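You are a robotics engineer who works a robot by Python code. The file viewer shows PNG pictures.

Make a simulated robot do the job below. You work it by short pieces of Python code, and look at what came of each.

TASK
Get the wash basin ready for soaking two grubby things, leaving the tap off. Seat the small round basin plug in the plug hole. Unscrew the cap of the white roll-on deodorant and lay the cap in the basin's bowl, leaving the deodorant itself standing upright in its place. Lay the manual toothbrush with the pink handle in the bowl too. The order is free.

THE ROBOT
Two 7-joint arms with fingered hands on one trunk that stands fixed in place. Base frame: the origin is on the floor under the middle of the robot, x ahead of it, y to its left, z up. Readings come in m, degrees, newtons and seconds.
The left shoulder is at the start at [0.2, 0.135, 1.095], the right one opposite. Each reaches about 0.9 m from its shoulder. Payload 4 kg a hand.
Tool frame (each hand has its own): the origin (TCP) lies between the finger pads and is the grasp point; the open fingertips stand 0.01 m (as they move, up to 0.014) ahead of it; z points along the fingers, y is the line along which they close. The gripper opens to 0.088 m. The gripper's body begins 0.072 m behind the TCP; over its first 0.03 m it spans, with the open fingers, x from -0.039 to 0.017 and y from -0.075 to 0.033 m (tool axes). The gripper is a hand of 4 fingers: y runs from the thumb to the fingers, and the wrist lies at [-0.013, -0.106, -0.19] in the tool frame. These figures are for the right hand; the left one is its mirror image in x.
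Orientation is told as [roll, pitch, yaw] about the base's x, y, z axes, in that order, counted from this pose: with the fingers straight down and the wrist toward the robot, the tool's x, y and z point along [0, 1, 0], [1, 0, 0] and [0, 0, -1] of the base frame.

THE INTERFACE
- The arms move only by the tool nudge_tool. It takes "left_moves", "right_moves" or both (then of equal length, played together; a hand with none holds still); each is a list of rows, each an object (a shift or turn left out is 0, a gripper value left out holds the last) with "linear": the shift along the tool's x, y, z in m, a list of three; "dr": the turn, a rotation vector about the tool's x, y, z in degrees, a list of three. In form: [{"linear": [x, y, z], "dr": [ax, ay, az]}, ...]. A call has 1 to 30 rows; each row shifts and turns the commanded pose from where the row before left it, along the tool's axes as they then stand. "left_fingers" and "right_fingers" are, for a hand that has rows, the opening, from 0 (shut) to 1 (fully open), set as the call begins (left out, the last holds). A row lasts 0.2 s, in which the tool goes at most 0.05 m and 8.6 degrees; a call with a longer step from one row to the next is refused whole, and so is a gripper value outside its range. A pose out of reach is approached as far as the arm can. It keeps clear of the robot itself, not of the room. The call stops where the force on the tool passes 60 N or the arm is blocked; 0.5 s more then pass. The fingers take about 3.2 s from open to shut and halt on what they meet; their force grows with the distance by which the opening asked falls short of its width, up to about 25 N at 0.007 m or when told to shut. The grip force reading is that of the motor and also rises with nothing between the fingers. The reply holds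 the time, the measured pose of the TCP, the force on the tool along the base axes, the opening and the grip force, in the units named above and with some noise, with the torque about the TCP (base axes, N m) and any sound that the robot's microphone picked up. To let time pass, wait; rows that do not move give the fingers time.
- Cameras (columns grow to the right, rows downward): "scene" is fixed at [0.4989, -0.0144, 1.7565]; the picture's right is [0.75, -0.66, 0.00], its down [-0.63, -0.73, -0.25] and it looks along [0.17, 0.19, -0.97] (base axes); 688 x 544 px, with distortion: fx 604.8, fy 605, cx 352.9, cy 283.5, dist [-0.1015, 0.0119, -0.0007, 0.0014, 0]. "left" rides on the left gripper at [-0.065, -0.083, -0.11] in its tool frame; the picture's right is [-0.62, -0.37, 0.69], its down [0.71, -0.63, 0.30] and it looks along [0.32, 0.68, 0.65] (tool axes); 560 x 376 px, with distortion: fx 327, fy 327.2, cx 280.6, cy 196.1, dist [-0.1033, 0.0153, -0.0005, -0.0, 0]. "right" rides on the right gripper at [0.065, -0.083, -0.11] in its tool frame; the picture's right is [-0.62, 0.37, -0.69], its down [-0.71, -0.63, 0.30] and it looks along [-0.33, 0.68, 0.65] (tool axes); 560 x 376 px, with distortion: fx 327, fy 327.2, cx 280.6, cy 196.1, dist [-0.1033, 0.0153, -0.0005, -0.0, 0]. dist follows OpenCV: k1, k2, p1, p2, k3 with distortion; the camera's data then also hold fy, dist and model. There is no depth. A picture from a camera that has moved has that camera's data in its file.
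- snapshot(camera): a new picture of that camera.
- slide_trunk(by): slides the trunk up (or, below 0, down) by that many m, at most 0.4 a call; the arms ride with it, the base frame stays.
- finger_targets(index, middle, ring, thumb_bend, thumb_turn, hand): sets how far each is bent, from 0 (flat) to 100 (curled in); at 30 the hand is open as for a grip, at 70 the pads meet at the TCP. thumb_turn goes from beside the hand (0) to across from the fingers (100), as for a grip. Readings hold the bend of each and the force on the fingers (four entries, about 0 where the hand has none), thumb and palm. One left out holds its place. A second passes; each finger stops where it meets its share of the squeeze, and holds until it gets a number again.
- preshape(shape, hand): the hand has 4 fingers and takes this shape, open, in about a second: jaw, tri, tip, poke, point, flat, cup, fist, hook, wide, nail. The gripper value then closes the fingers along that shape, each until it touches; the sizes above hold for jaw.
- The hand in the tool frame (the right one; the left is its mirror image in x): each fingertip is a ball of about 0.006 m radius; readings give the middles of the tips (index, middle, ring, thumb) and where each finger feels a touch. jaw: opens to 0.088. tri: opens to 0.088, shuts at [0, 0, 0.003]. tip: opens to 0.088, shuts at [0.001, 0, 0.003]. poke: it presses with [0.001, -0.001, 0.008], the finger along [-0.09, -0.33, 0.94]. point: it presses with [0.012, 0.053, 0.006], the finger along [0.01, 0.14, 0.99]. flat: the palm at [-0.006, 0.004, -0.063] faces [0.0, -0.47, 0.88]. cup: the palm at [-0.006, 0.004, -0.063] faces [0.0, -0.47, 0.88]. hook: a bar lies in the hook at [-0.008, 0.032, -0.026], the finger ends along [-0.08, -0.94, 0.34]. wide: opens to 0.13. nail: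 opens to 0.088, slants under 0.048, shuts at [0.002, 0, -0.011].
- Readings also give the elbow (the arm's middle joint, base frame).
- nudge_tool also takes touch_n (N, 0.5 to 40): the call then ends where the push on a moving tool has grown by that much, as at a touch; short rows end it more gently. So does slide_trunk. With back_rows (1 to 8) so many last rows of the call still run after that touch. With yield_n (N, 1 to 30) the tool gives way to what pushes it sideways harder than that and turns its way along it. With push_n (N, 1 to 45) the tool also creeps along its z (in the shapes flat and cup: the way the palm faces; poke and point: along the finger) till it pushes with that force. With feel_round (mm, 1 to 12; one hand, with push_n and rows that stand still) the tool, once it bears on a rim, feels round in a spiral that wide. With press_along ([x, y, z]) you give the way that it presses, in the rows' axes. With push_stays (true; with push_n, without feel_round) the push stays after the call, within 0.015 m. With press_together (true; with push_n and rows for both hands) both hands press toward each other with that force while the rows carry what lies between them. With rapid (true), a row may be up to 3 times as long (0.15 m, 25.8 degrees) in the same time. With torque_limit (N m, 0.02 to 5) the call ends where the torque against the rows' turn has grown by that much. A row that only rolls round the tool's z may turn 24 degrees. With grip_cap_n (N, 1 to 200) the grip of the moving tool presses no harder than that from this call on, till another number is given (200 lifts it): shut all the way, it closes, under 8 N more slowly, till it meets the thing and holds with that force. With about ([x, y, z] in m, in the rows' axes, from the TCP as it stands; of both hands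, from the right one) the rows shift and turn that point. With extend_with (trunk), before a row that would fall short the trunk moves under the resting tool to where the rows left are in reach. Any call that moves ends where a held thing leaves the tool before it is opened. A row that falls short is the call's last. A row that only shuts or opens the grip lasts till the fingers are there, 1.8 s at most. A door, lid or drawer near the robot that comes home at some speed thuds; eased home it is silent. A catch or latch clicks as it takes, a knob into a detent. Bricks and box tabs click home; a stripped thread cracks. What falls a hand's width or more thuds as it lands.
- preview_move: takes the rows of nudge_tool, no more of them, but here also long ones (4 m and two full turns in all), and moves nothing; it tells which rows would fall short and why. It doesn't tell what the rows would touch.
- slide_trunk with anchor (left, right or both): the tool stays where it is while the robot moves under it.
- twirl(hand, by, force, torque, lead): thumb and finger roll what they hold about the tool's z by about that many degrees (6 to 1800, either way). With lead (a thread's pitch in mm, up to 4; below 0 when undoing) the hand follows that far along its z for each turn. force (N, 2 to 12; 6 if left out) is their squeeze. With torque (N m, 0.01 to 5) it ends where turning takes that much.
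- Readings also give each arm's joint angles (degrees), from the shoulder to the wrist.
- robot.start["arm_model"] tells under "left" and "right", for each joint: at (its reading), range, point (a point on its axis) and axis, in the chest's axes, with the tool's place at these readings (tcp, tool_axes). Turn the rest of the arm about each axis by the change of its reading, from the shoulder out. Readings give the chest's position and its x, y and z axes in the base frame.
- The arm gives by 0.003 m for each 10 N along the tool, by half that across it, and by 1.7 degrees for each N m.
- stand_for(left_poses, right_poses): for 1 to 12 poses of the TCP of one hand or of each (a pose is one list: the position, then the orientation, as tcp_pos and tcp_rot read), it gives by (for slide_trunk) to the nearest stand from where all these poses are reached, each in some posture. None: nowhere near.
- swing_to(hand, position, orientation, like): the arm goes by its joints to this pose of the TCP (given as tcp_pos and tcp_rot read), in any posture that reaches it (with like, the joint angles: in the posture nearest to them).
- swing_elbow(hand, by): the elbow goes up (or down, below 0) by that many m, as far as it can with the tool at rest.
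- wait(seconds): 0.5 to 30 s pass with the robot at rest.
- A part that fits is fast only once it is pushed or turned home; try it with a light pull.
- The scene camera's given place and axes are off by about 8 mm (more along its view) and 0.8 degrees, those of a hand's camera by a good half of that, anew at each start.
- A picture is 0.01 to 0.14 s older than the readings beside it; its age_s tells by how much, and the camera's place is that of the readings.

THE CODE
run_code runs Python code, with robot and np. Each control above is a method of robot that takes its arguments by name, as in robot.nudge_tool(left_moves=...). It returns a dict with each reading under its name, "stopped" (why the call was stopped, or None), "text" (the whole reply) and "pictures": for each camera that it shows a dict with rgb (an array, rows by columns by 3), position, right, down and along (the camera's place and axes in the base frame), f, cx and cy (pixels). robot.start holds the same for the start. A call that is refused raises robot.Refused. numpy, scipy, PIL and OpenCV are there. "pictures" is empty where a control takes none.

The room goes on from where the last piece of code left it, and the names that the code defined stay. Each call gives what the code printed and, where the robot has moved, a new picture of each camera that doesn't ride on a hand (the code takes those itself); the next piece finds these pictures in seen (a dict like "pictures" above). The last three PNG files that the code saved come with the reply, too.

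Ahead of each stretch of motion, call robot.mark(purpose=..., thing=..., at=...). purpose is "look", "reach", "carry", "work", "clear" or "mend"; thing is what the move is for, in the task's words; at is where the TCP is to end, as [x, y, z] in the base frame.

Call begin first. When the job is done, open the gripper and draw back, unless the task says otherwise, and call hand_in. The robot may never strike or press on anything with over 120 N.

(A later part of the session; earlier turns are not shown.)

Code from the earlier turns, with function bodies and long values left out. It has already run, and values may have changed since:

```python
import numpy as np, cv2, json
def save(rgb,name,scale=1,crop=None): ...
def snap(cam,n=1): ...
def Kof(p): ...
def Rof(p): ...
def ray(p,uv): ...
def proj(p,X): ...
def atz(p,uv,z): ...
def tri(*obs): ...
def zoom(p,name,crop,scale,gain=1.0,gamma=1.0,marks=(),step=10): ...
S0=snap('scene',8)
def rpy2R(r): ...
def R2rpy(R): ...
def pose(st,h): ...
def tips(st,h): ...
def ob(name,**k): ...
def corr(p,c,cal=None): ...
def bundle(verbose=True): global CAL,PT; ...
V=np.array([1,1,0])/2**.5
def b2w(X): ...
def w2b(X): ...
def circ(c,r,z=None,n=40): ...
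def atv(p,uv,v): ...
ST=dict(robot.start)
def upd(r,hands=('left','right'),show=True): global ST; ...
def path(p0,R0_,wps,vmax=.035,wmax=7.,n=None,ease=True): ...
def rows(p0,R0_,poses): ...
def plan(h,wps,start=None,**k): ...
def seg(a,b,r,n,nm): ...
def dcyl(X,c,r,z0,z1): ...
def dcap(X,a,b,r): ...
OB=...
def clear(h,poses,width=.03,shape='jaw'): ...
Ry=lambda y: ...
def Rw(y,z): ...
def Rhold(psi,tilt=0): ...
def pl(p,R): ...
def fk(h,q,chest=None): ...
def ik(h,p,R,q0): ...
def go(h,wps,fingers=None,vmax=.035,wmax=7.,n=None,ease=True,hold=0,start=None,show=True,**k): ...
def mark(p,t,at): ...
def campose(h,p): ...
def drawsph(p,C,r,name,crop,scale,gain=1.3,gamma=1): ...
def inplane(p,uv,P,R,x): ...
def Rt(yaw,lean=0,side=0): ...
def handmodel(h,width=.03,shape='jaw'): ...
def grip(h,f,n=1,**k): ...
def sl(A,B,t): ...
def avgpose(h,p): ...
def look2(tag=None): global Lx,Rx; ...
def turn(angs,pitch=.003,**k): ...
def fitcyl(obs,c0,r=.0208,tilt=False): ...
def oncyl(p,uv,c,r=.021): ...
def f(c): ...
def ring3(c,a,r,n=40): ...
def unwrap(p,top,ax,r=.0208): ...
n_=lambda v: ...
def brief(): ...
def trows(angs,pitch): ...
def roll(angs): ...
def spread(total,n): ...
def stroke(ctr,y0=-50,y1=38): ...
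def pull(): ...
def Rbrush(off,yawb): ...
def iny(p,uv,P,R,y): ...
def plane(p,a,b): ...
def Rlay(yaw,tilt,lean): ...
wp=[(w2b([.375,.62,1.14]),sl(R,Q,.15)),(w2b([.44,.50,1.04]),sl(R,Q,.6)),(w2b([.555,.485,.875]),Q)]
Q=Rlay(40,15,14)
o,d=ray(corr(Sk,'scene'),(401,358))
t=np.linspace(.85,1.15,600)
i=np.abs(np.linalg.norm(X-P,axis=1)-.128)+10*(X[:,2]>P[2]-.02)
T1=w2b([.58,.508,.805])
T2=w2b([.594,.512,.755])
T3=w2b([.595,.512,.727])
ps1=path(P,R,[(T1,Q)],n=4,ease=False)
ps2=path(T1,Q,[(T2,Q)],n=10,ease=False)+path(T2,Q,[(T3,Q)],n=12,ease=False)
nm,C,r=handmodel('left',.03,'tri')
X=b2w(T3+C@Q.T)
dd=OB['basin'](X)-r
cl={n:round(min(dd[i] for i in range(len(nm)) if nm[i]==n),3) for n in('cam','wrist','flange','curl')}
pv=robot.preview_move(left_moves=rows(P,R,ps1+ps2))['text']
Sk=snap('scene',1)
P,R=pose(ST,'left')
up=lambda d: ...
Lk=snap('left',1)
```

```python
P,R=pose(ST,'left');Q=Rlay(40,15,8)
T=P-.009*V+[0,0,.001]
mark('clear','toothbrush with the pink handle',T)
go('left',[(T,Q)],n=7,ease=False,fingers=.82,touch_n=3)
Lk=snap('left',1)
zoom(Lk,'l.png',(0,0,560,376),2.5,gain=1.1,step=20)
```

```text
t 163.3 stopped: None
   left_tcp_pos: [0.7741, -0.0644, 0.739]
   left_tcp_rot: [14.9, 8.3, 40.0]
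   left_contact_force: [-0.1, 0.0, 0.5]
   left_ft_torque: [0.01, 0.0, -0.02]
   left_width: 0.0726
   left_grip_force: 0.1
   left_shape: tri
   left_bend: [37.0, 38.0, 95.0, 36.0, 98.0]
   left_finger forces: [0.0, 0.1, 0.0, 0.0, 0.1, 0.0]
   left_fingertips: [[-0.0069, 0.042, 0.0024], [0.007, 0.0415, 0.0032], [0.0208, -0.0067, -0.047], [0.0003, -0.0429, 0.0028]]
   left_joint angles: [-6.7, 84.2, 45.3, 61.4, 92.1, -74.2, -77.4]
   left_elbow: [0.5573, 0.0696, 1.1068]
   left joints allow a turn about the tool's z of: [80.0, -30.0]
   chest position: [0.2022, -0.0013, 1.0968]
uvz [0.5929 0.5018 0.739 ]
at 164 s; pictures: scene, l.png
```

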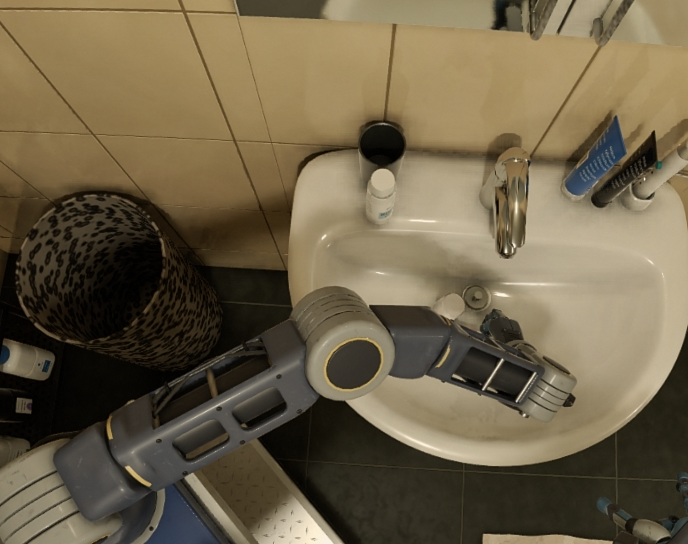

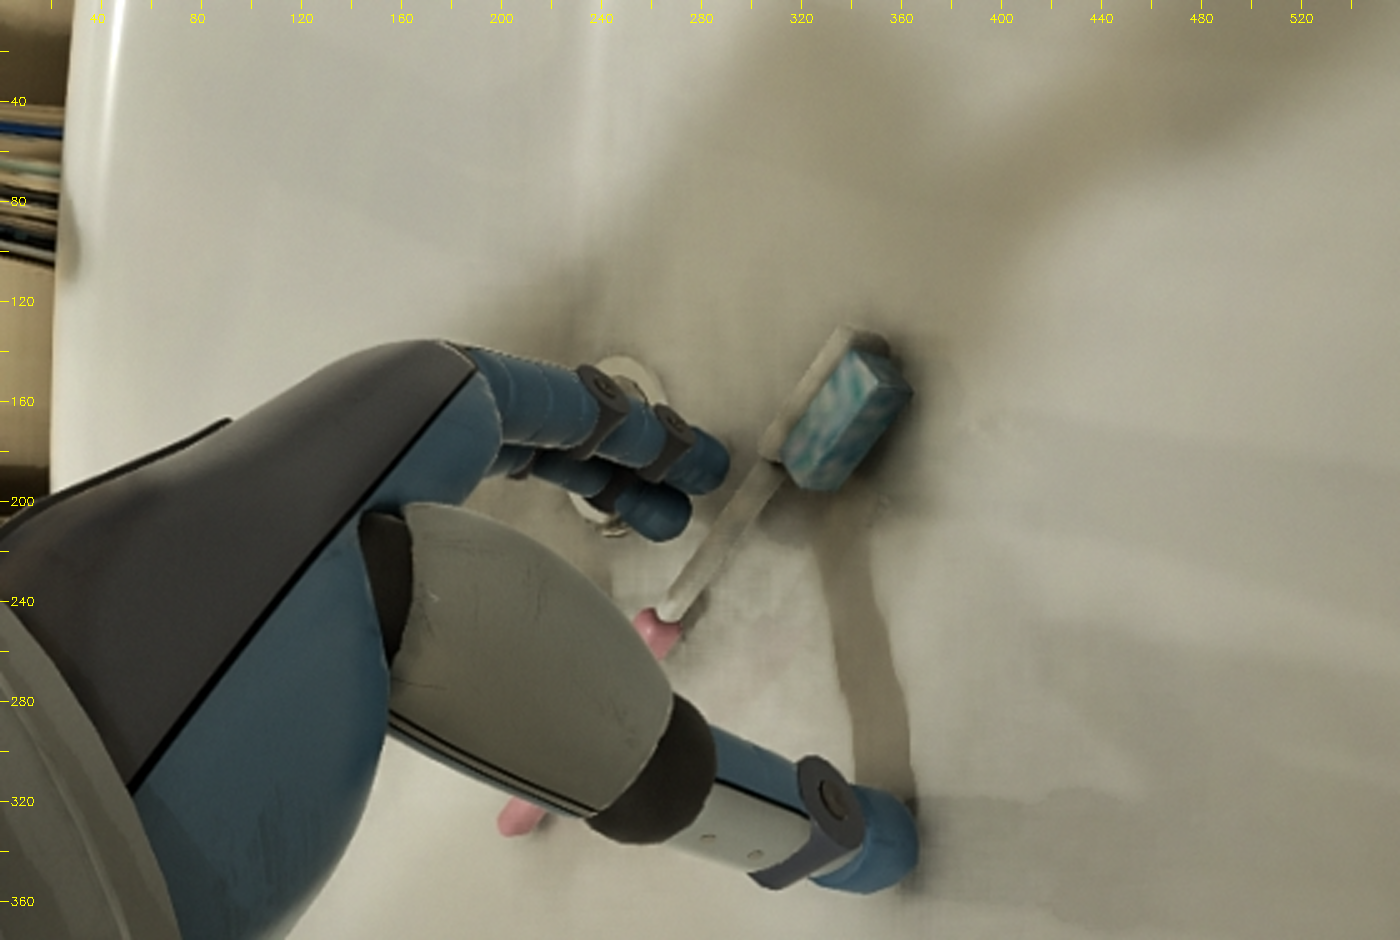

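```python
P,R=pose(ST,'left'); print(P,b2w(P),R)
```

```text
[ 0.7741 -0.0644  0.739 ] [0.59290904 0.50183368 0.739     ] [[-0.59273999  0.75802073 -0.2721468 ]
 [ 0.76414647  0.63605492  0.10730475]
 [ 0.25443953 -0.1443562  -0.95625405]]
at 164 s; pictures: none, as the robot has not moved
```

```python
P,R=pose(ST,'left')
wps=[(w2b([0.592,0.500,0.80]),R),(w2b([0.55,0.47,0.89]),sl(R,Ry(20),0.3)),(w2b([0.33,0.44,1.04]),Ry(15))]
ps,rw=plan('left',wps,vmax=.03,wmax=6.)
print(len(rw)); print(clear('left',ps,0.073,'tri'))
print(robot.preview_move(left_moves=rw)['text'])
print(wps[-1][0])
for p,_ in ps: print(b2w(p).round(3))
```

```text
17
{'wall': (0.238, 'fing', 0), 'deo': (0.182, 'fing', 11), 'cup': (0.238, 'fing', 10), 'brush': (0.286, 'fing', 11), 'tap': (0.07, 'palm', 3), 'basin': (0.009, 'thumb', 0), 'cap': (0.036, 'curl', 0)}
every row is in reach
left fingertips at the last pose, as now bent (base frame): [[0.587, 0.081, 1.038], [0.584, 0.095, 1.038], [0.534, 0.096, 1.088], [0.503, 0.066, 1.038]]
[0.54447222 0.07778175 1.04      ]
[0.593 0.502 0.749]
[0.593 0.501 0.768]
[0.592 0.5   0.798]
[0.587 0.495 0.826]
[0.576 0.485 0.851]
[0.561 0.475 0.874]
[0.544 0.468 0.897]
[0.526 0.463 0.919]
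[0.506 0.458 0.94 ]
[0.484 0.453 0.959]
[0.461 0.449 0.977]
[0.437 0.446 0.993]
[0.411 0.443 1.007]
[0.385 0.442 1.02 ]
[0.358 0.44  1.031]
[0.339 0.44  1.037]
[0.33 0.44 1.04]
at 166 s; pictures: scene
```

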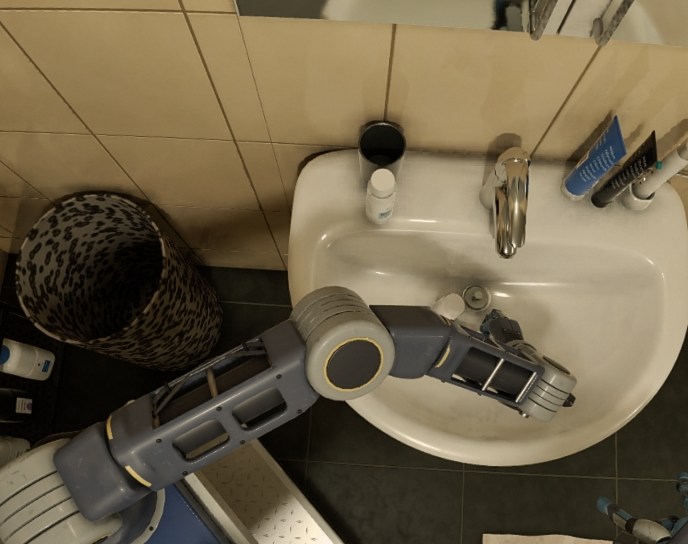

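```python
mark('clear','toothbrush with the pink handle',wps[-1][0])
r=go('left',wps,fingers=1.0,vmax=.03,wmax=6.)
S=snap('scene',4)
zoom(S,'fin1.png',(340,220,600,420),4,gain=1.2)
zoom(S,'fin2.png',(280,90,688,480),2.5,gain=1.1)
zoom(S0,'fin3.png',(280,90,688,480),2.5,gain=1.1)
```

```text
t 169.7 stopped: None
   left_tcp_pos: [0.5448, 0.0762, 1.0416]
   left_tcp_rot: [-0.1, 0.0, 14.9]
   left_contact_force: [-1.1, 0.0, 0.3]
   left_ft_torque: [-0.02, -0.02, -0.01]
   left_width: 0.0826
   left_grip_force: 0.1
   left_shape: tri
   left_bend: [30.0, 30.0, 95.0, 34.0, 97.0]
   left_finger forces: [0.1, 0.0, 0.0, 0.0, 0.1, 0.0]
   left_fingertips: [[-0.0074, 0.0502, 0.0026], [0.0071, 0.0501, 0.0034], [0.0208, -0.0067, -0.047], [-0.0002, -0.0511, 0.0014]]
   left_joint angles: [73.7, 21.9, 102.4, 144.1, 94.9, -43.2, -72.5]
   left_elbow: [0.2692, 0.2475, 1.4318]
   left joints allow a turn about the tool's z of: [70.0, -310.0]
   chest position: [0.2018, -0.0011, 1.0971]
uvz [0.3314 0.4391 1.0416]
at 170 s; pictures: scene, fin1.png, fin2.png, fin3.png
```

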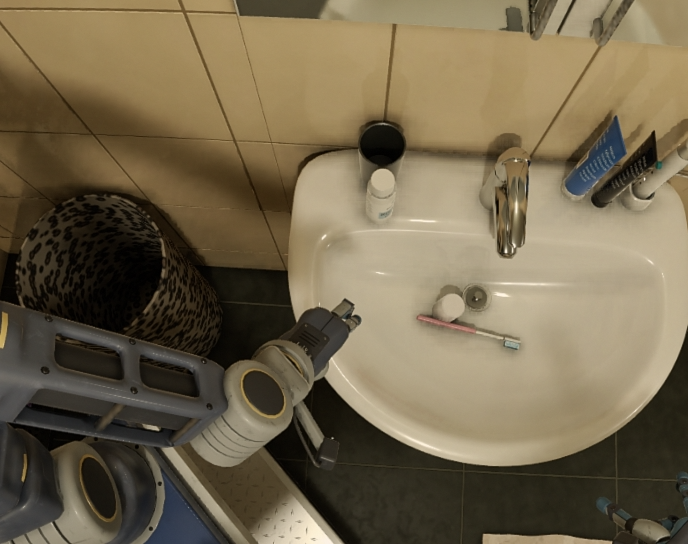

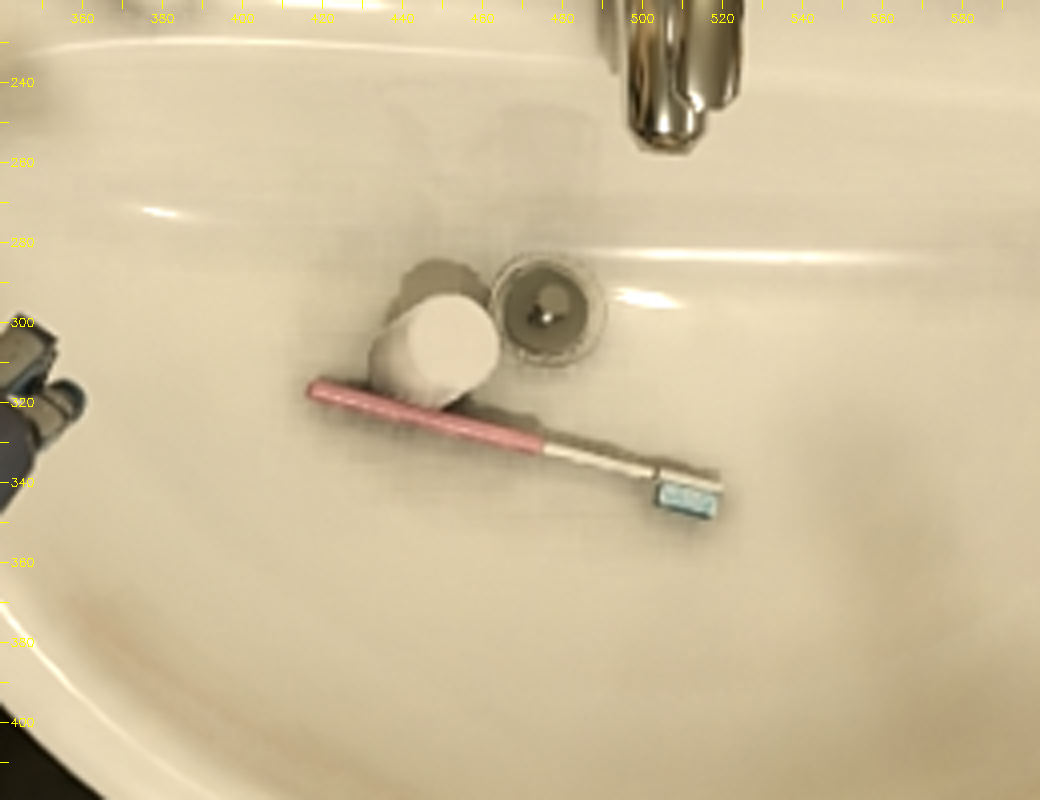

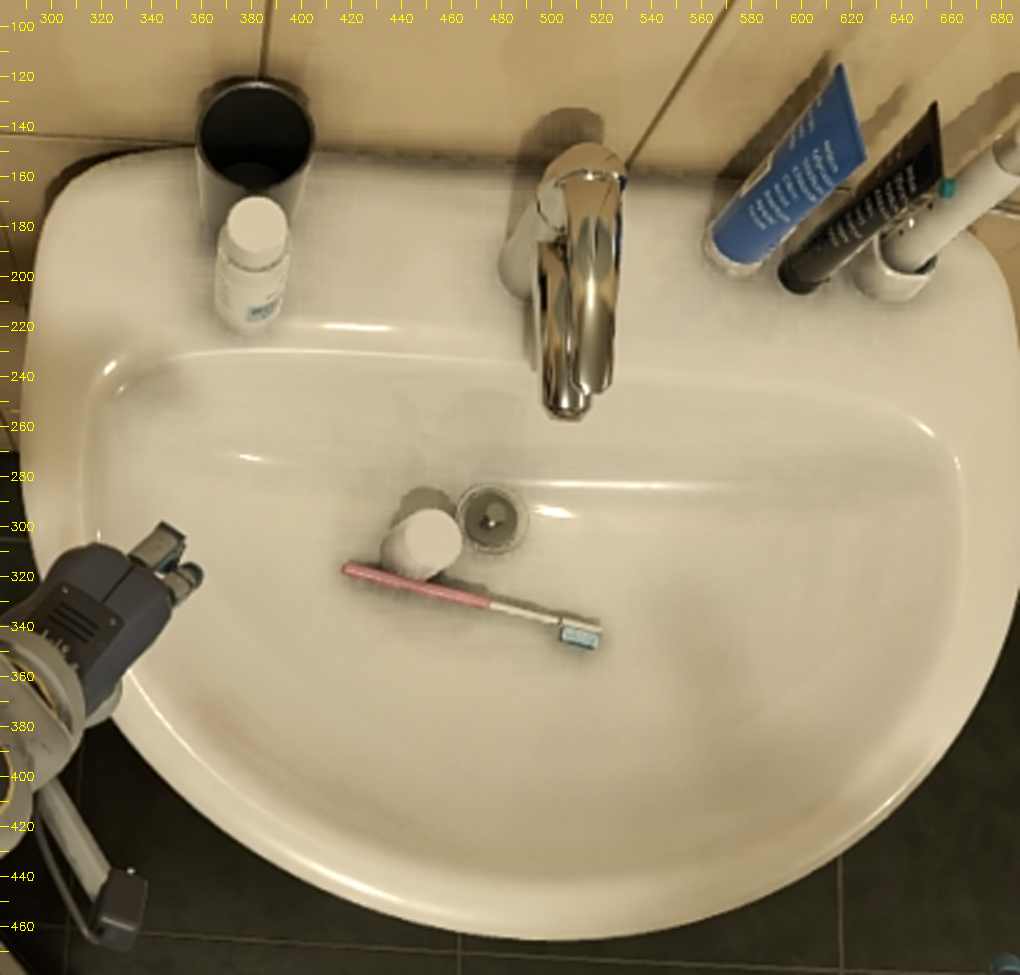

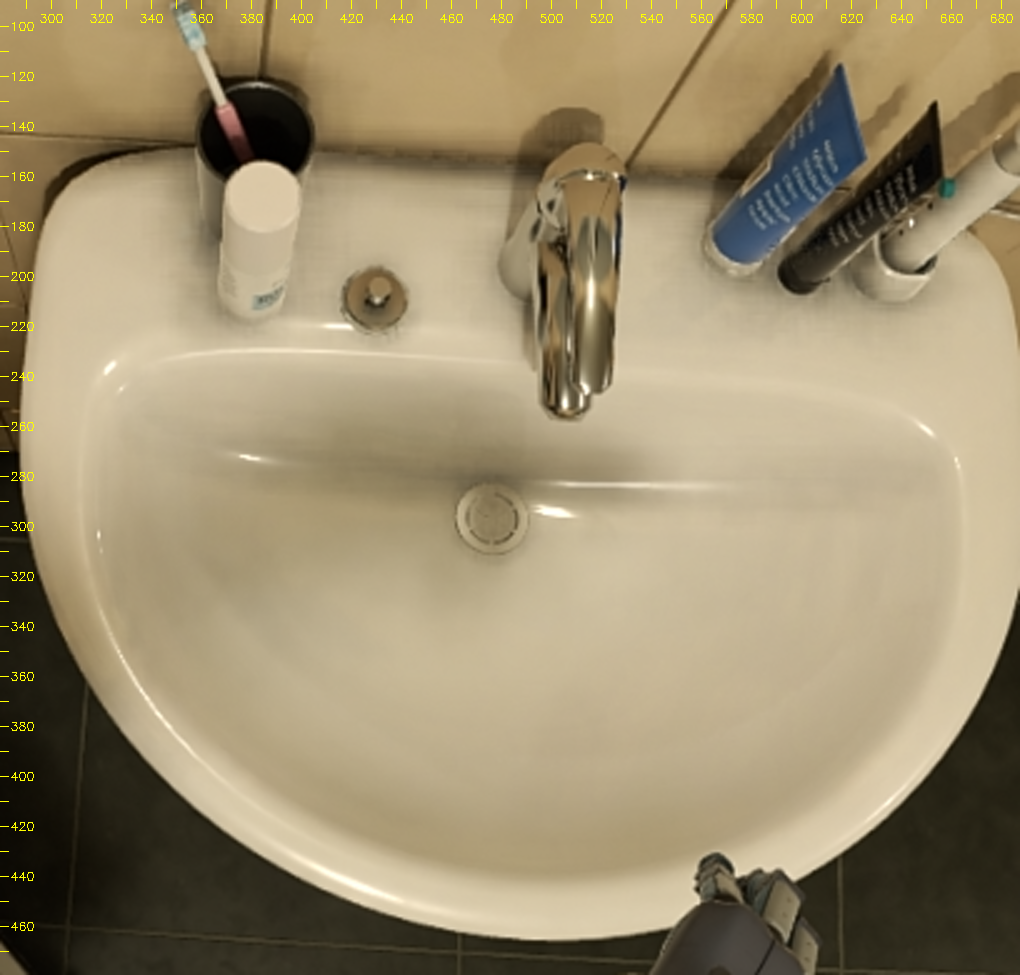

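```python
r=upd(robot.wait(seconds=2))
S2=snap('scene',4)
d=np.abs(S2['rgb']/S2['rgb'].mean()-S['rgb']/S['rgb'].mean()).mean(2)*S['rgb'].mean()
d=cv2.GaussianBlur(d,(3,3),0)
print('max diff bowl',d[270:370,400:540].max(),'deo',d[110:230,350:410].max())
L=snap('left',3);Rr=snap('right',3)
zoom(L,'l.png',(0,0,560,376),2,gain=1.1,step=40)
zoom(Rr,'r.png',(0,0,560,376),2,gain=1.1,step=40)
```

```text
t 174.3 stopped: None
   left_tcp_pos: [0.5452, 0.0766, 1.0416]
   left_tcp_rot: [-0.1, 0.1, 15.0]
   left_contact_force: [-0.1, -0.1, -0.3]
   left_mean force: [-0.01, 0.04, 0.08]
   left_ft_torque: [-0.03, 0.01, -0.04]
   left_width: 0.0826
   left_grip_force: 0.0
   left_shape: tri
   left_bend: [30.0, 30.0, 95.0, 34.0, 97.0]
   left_finger forces: [0.0, 0.0, 0.0, 0.0, 0.0, 0.0]
   left_fingertips: [[-0.0074, 0.0502, 0.0026], [0.0071, 0.0501, 0.0034], [0.0208, -0.0067, -0.047], [-0.0002, -0.0511, 0.0014]]
   left_joint angles: [73.6, 22.0, 102.2, 144.0, 95.0, -43.3, -72.6]
   left_elbow: [0.2706, 0.2445, 1.4325]
   right_tcp_pos: [0.7093, -0.2954, 1.049]
   right_tcp_rot: [34.8, 0.1, -30.0]
   right_contact_force: [0.0, -0.2, 0.2]
   right_mean force: [0.01, 0.11, 0.3]
   right_ft_torque: [-0.01, -0.01, 0.04]
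   right_width: 0.0818
   right_grip_force: 0.0
   right_shape: tri
   right_bend: [30.0, 30.0, 95.0, 35.0, 97.0]
   right_finger forces: [0.0, 0.0, 0.1, 0.1, 0.0, 0.0]
   right_fingertips: [[0.0079, 0.0497, 0.0027], [-0.0074, 0.0506, 0.0028], [-0.0202, -0.0061, -0.0456], [0.0001, -0.05, 0.0015]]
   right_joint angles: [74.4, 35.4, 57.2, 115.6, 11.3, 2.5, -2.9]
   right_elbow: [0.2901, -0.3436, 1.3765]
   chest position: [0.2018, -0.001, 1.0972]
max diff bowl 0.9001095886702557 deo 0.9325863943580847
at 176 s; pictures: scene, l.png, r.png
```

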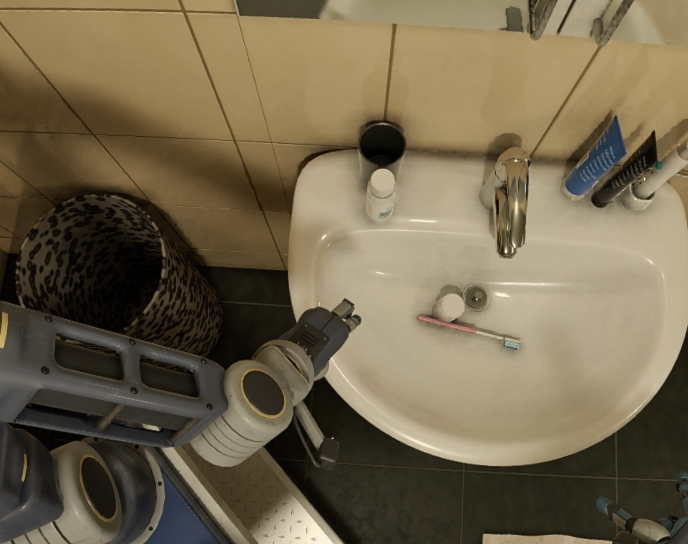

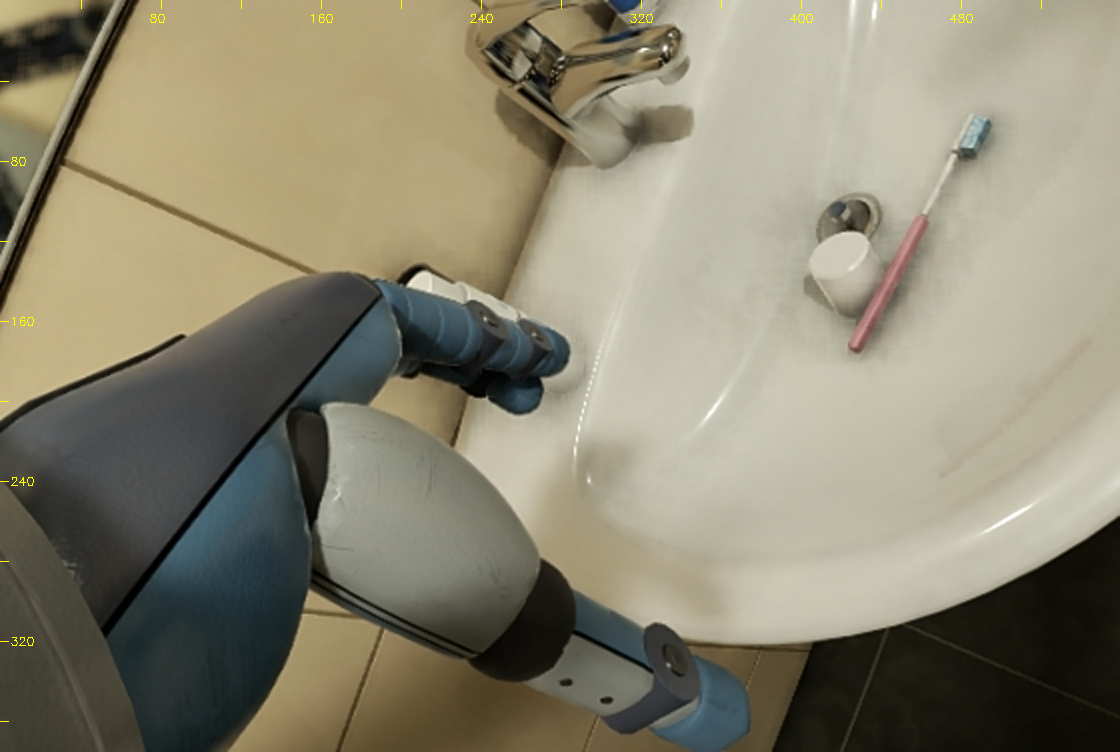

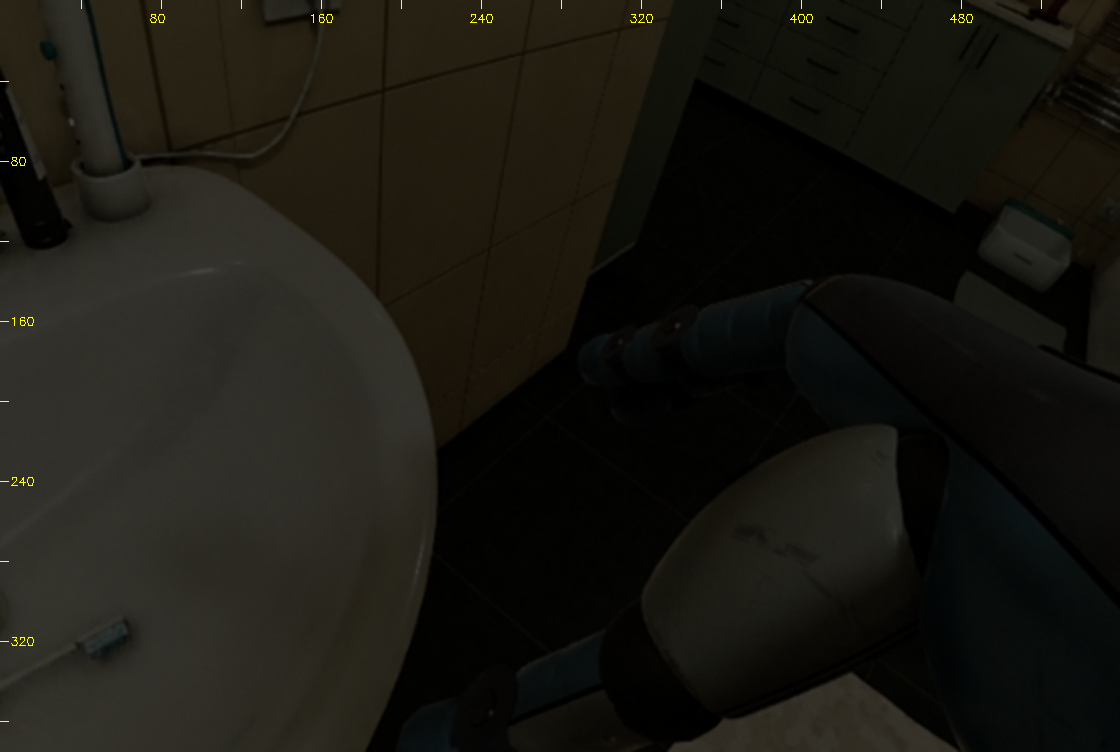

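```python
L=snap('left',8);S2=snap('scene',8)
zoom(L,'l.png',(395,80,460,140),14,gain=1.2,step=5)
zoom(S2,'s.png',(452,275,502,320),18,gain=1.3,step=5)
zoom(S0,'s0.png',(452,275,502,320),18,gain=1.3,step=5)
print(b2w(L['position']))
```

```text
[0.3476844  0.33467364 1.1492    ]
at 180 s; pictures: l.png, s.png, s0.png
```

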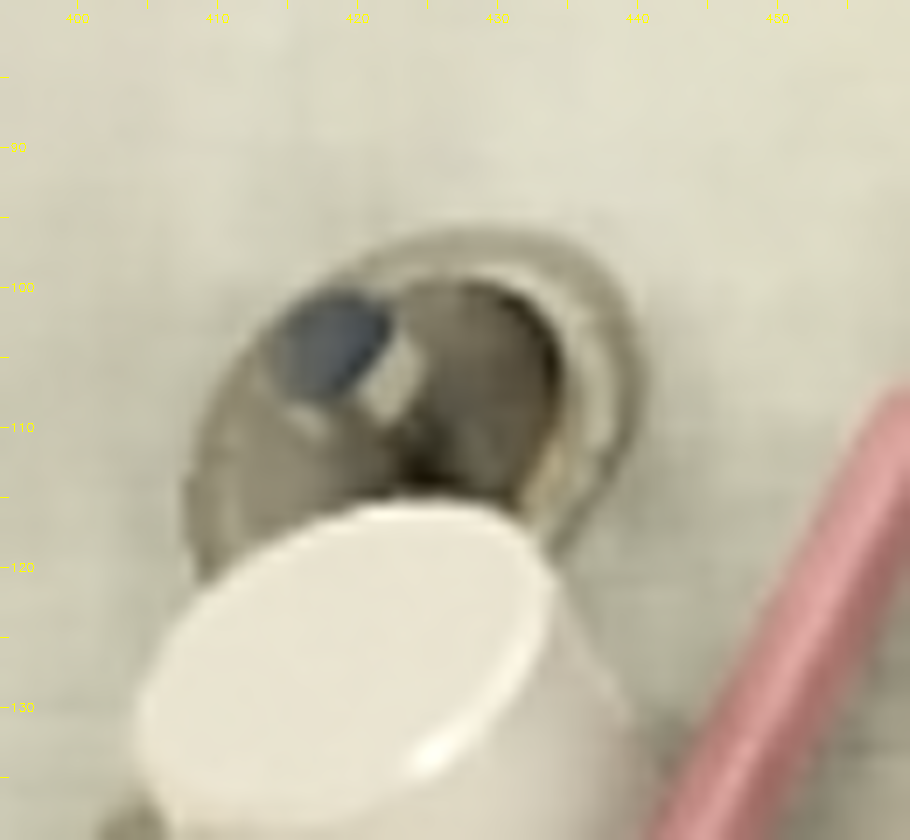

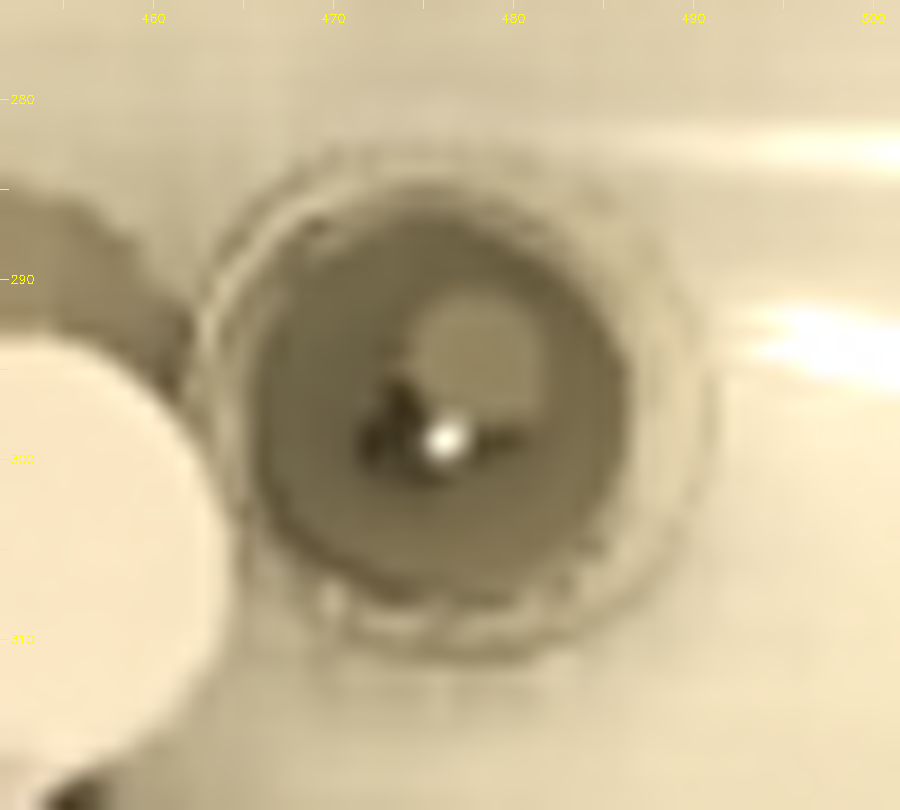

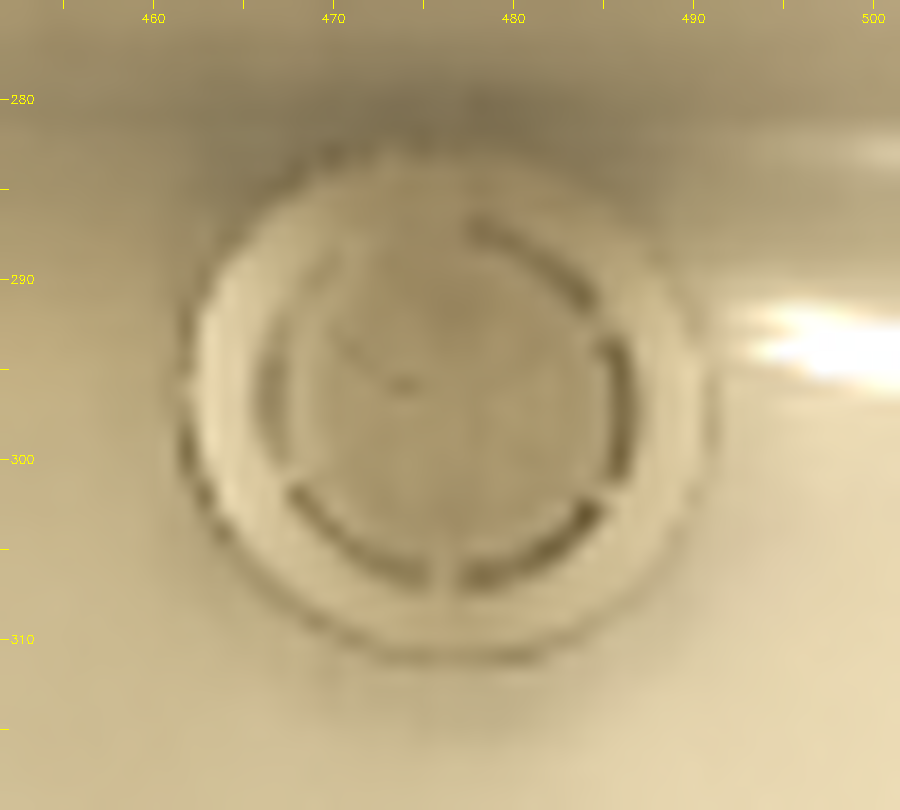

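Request:
hand_in()

```text
Handed in.
```

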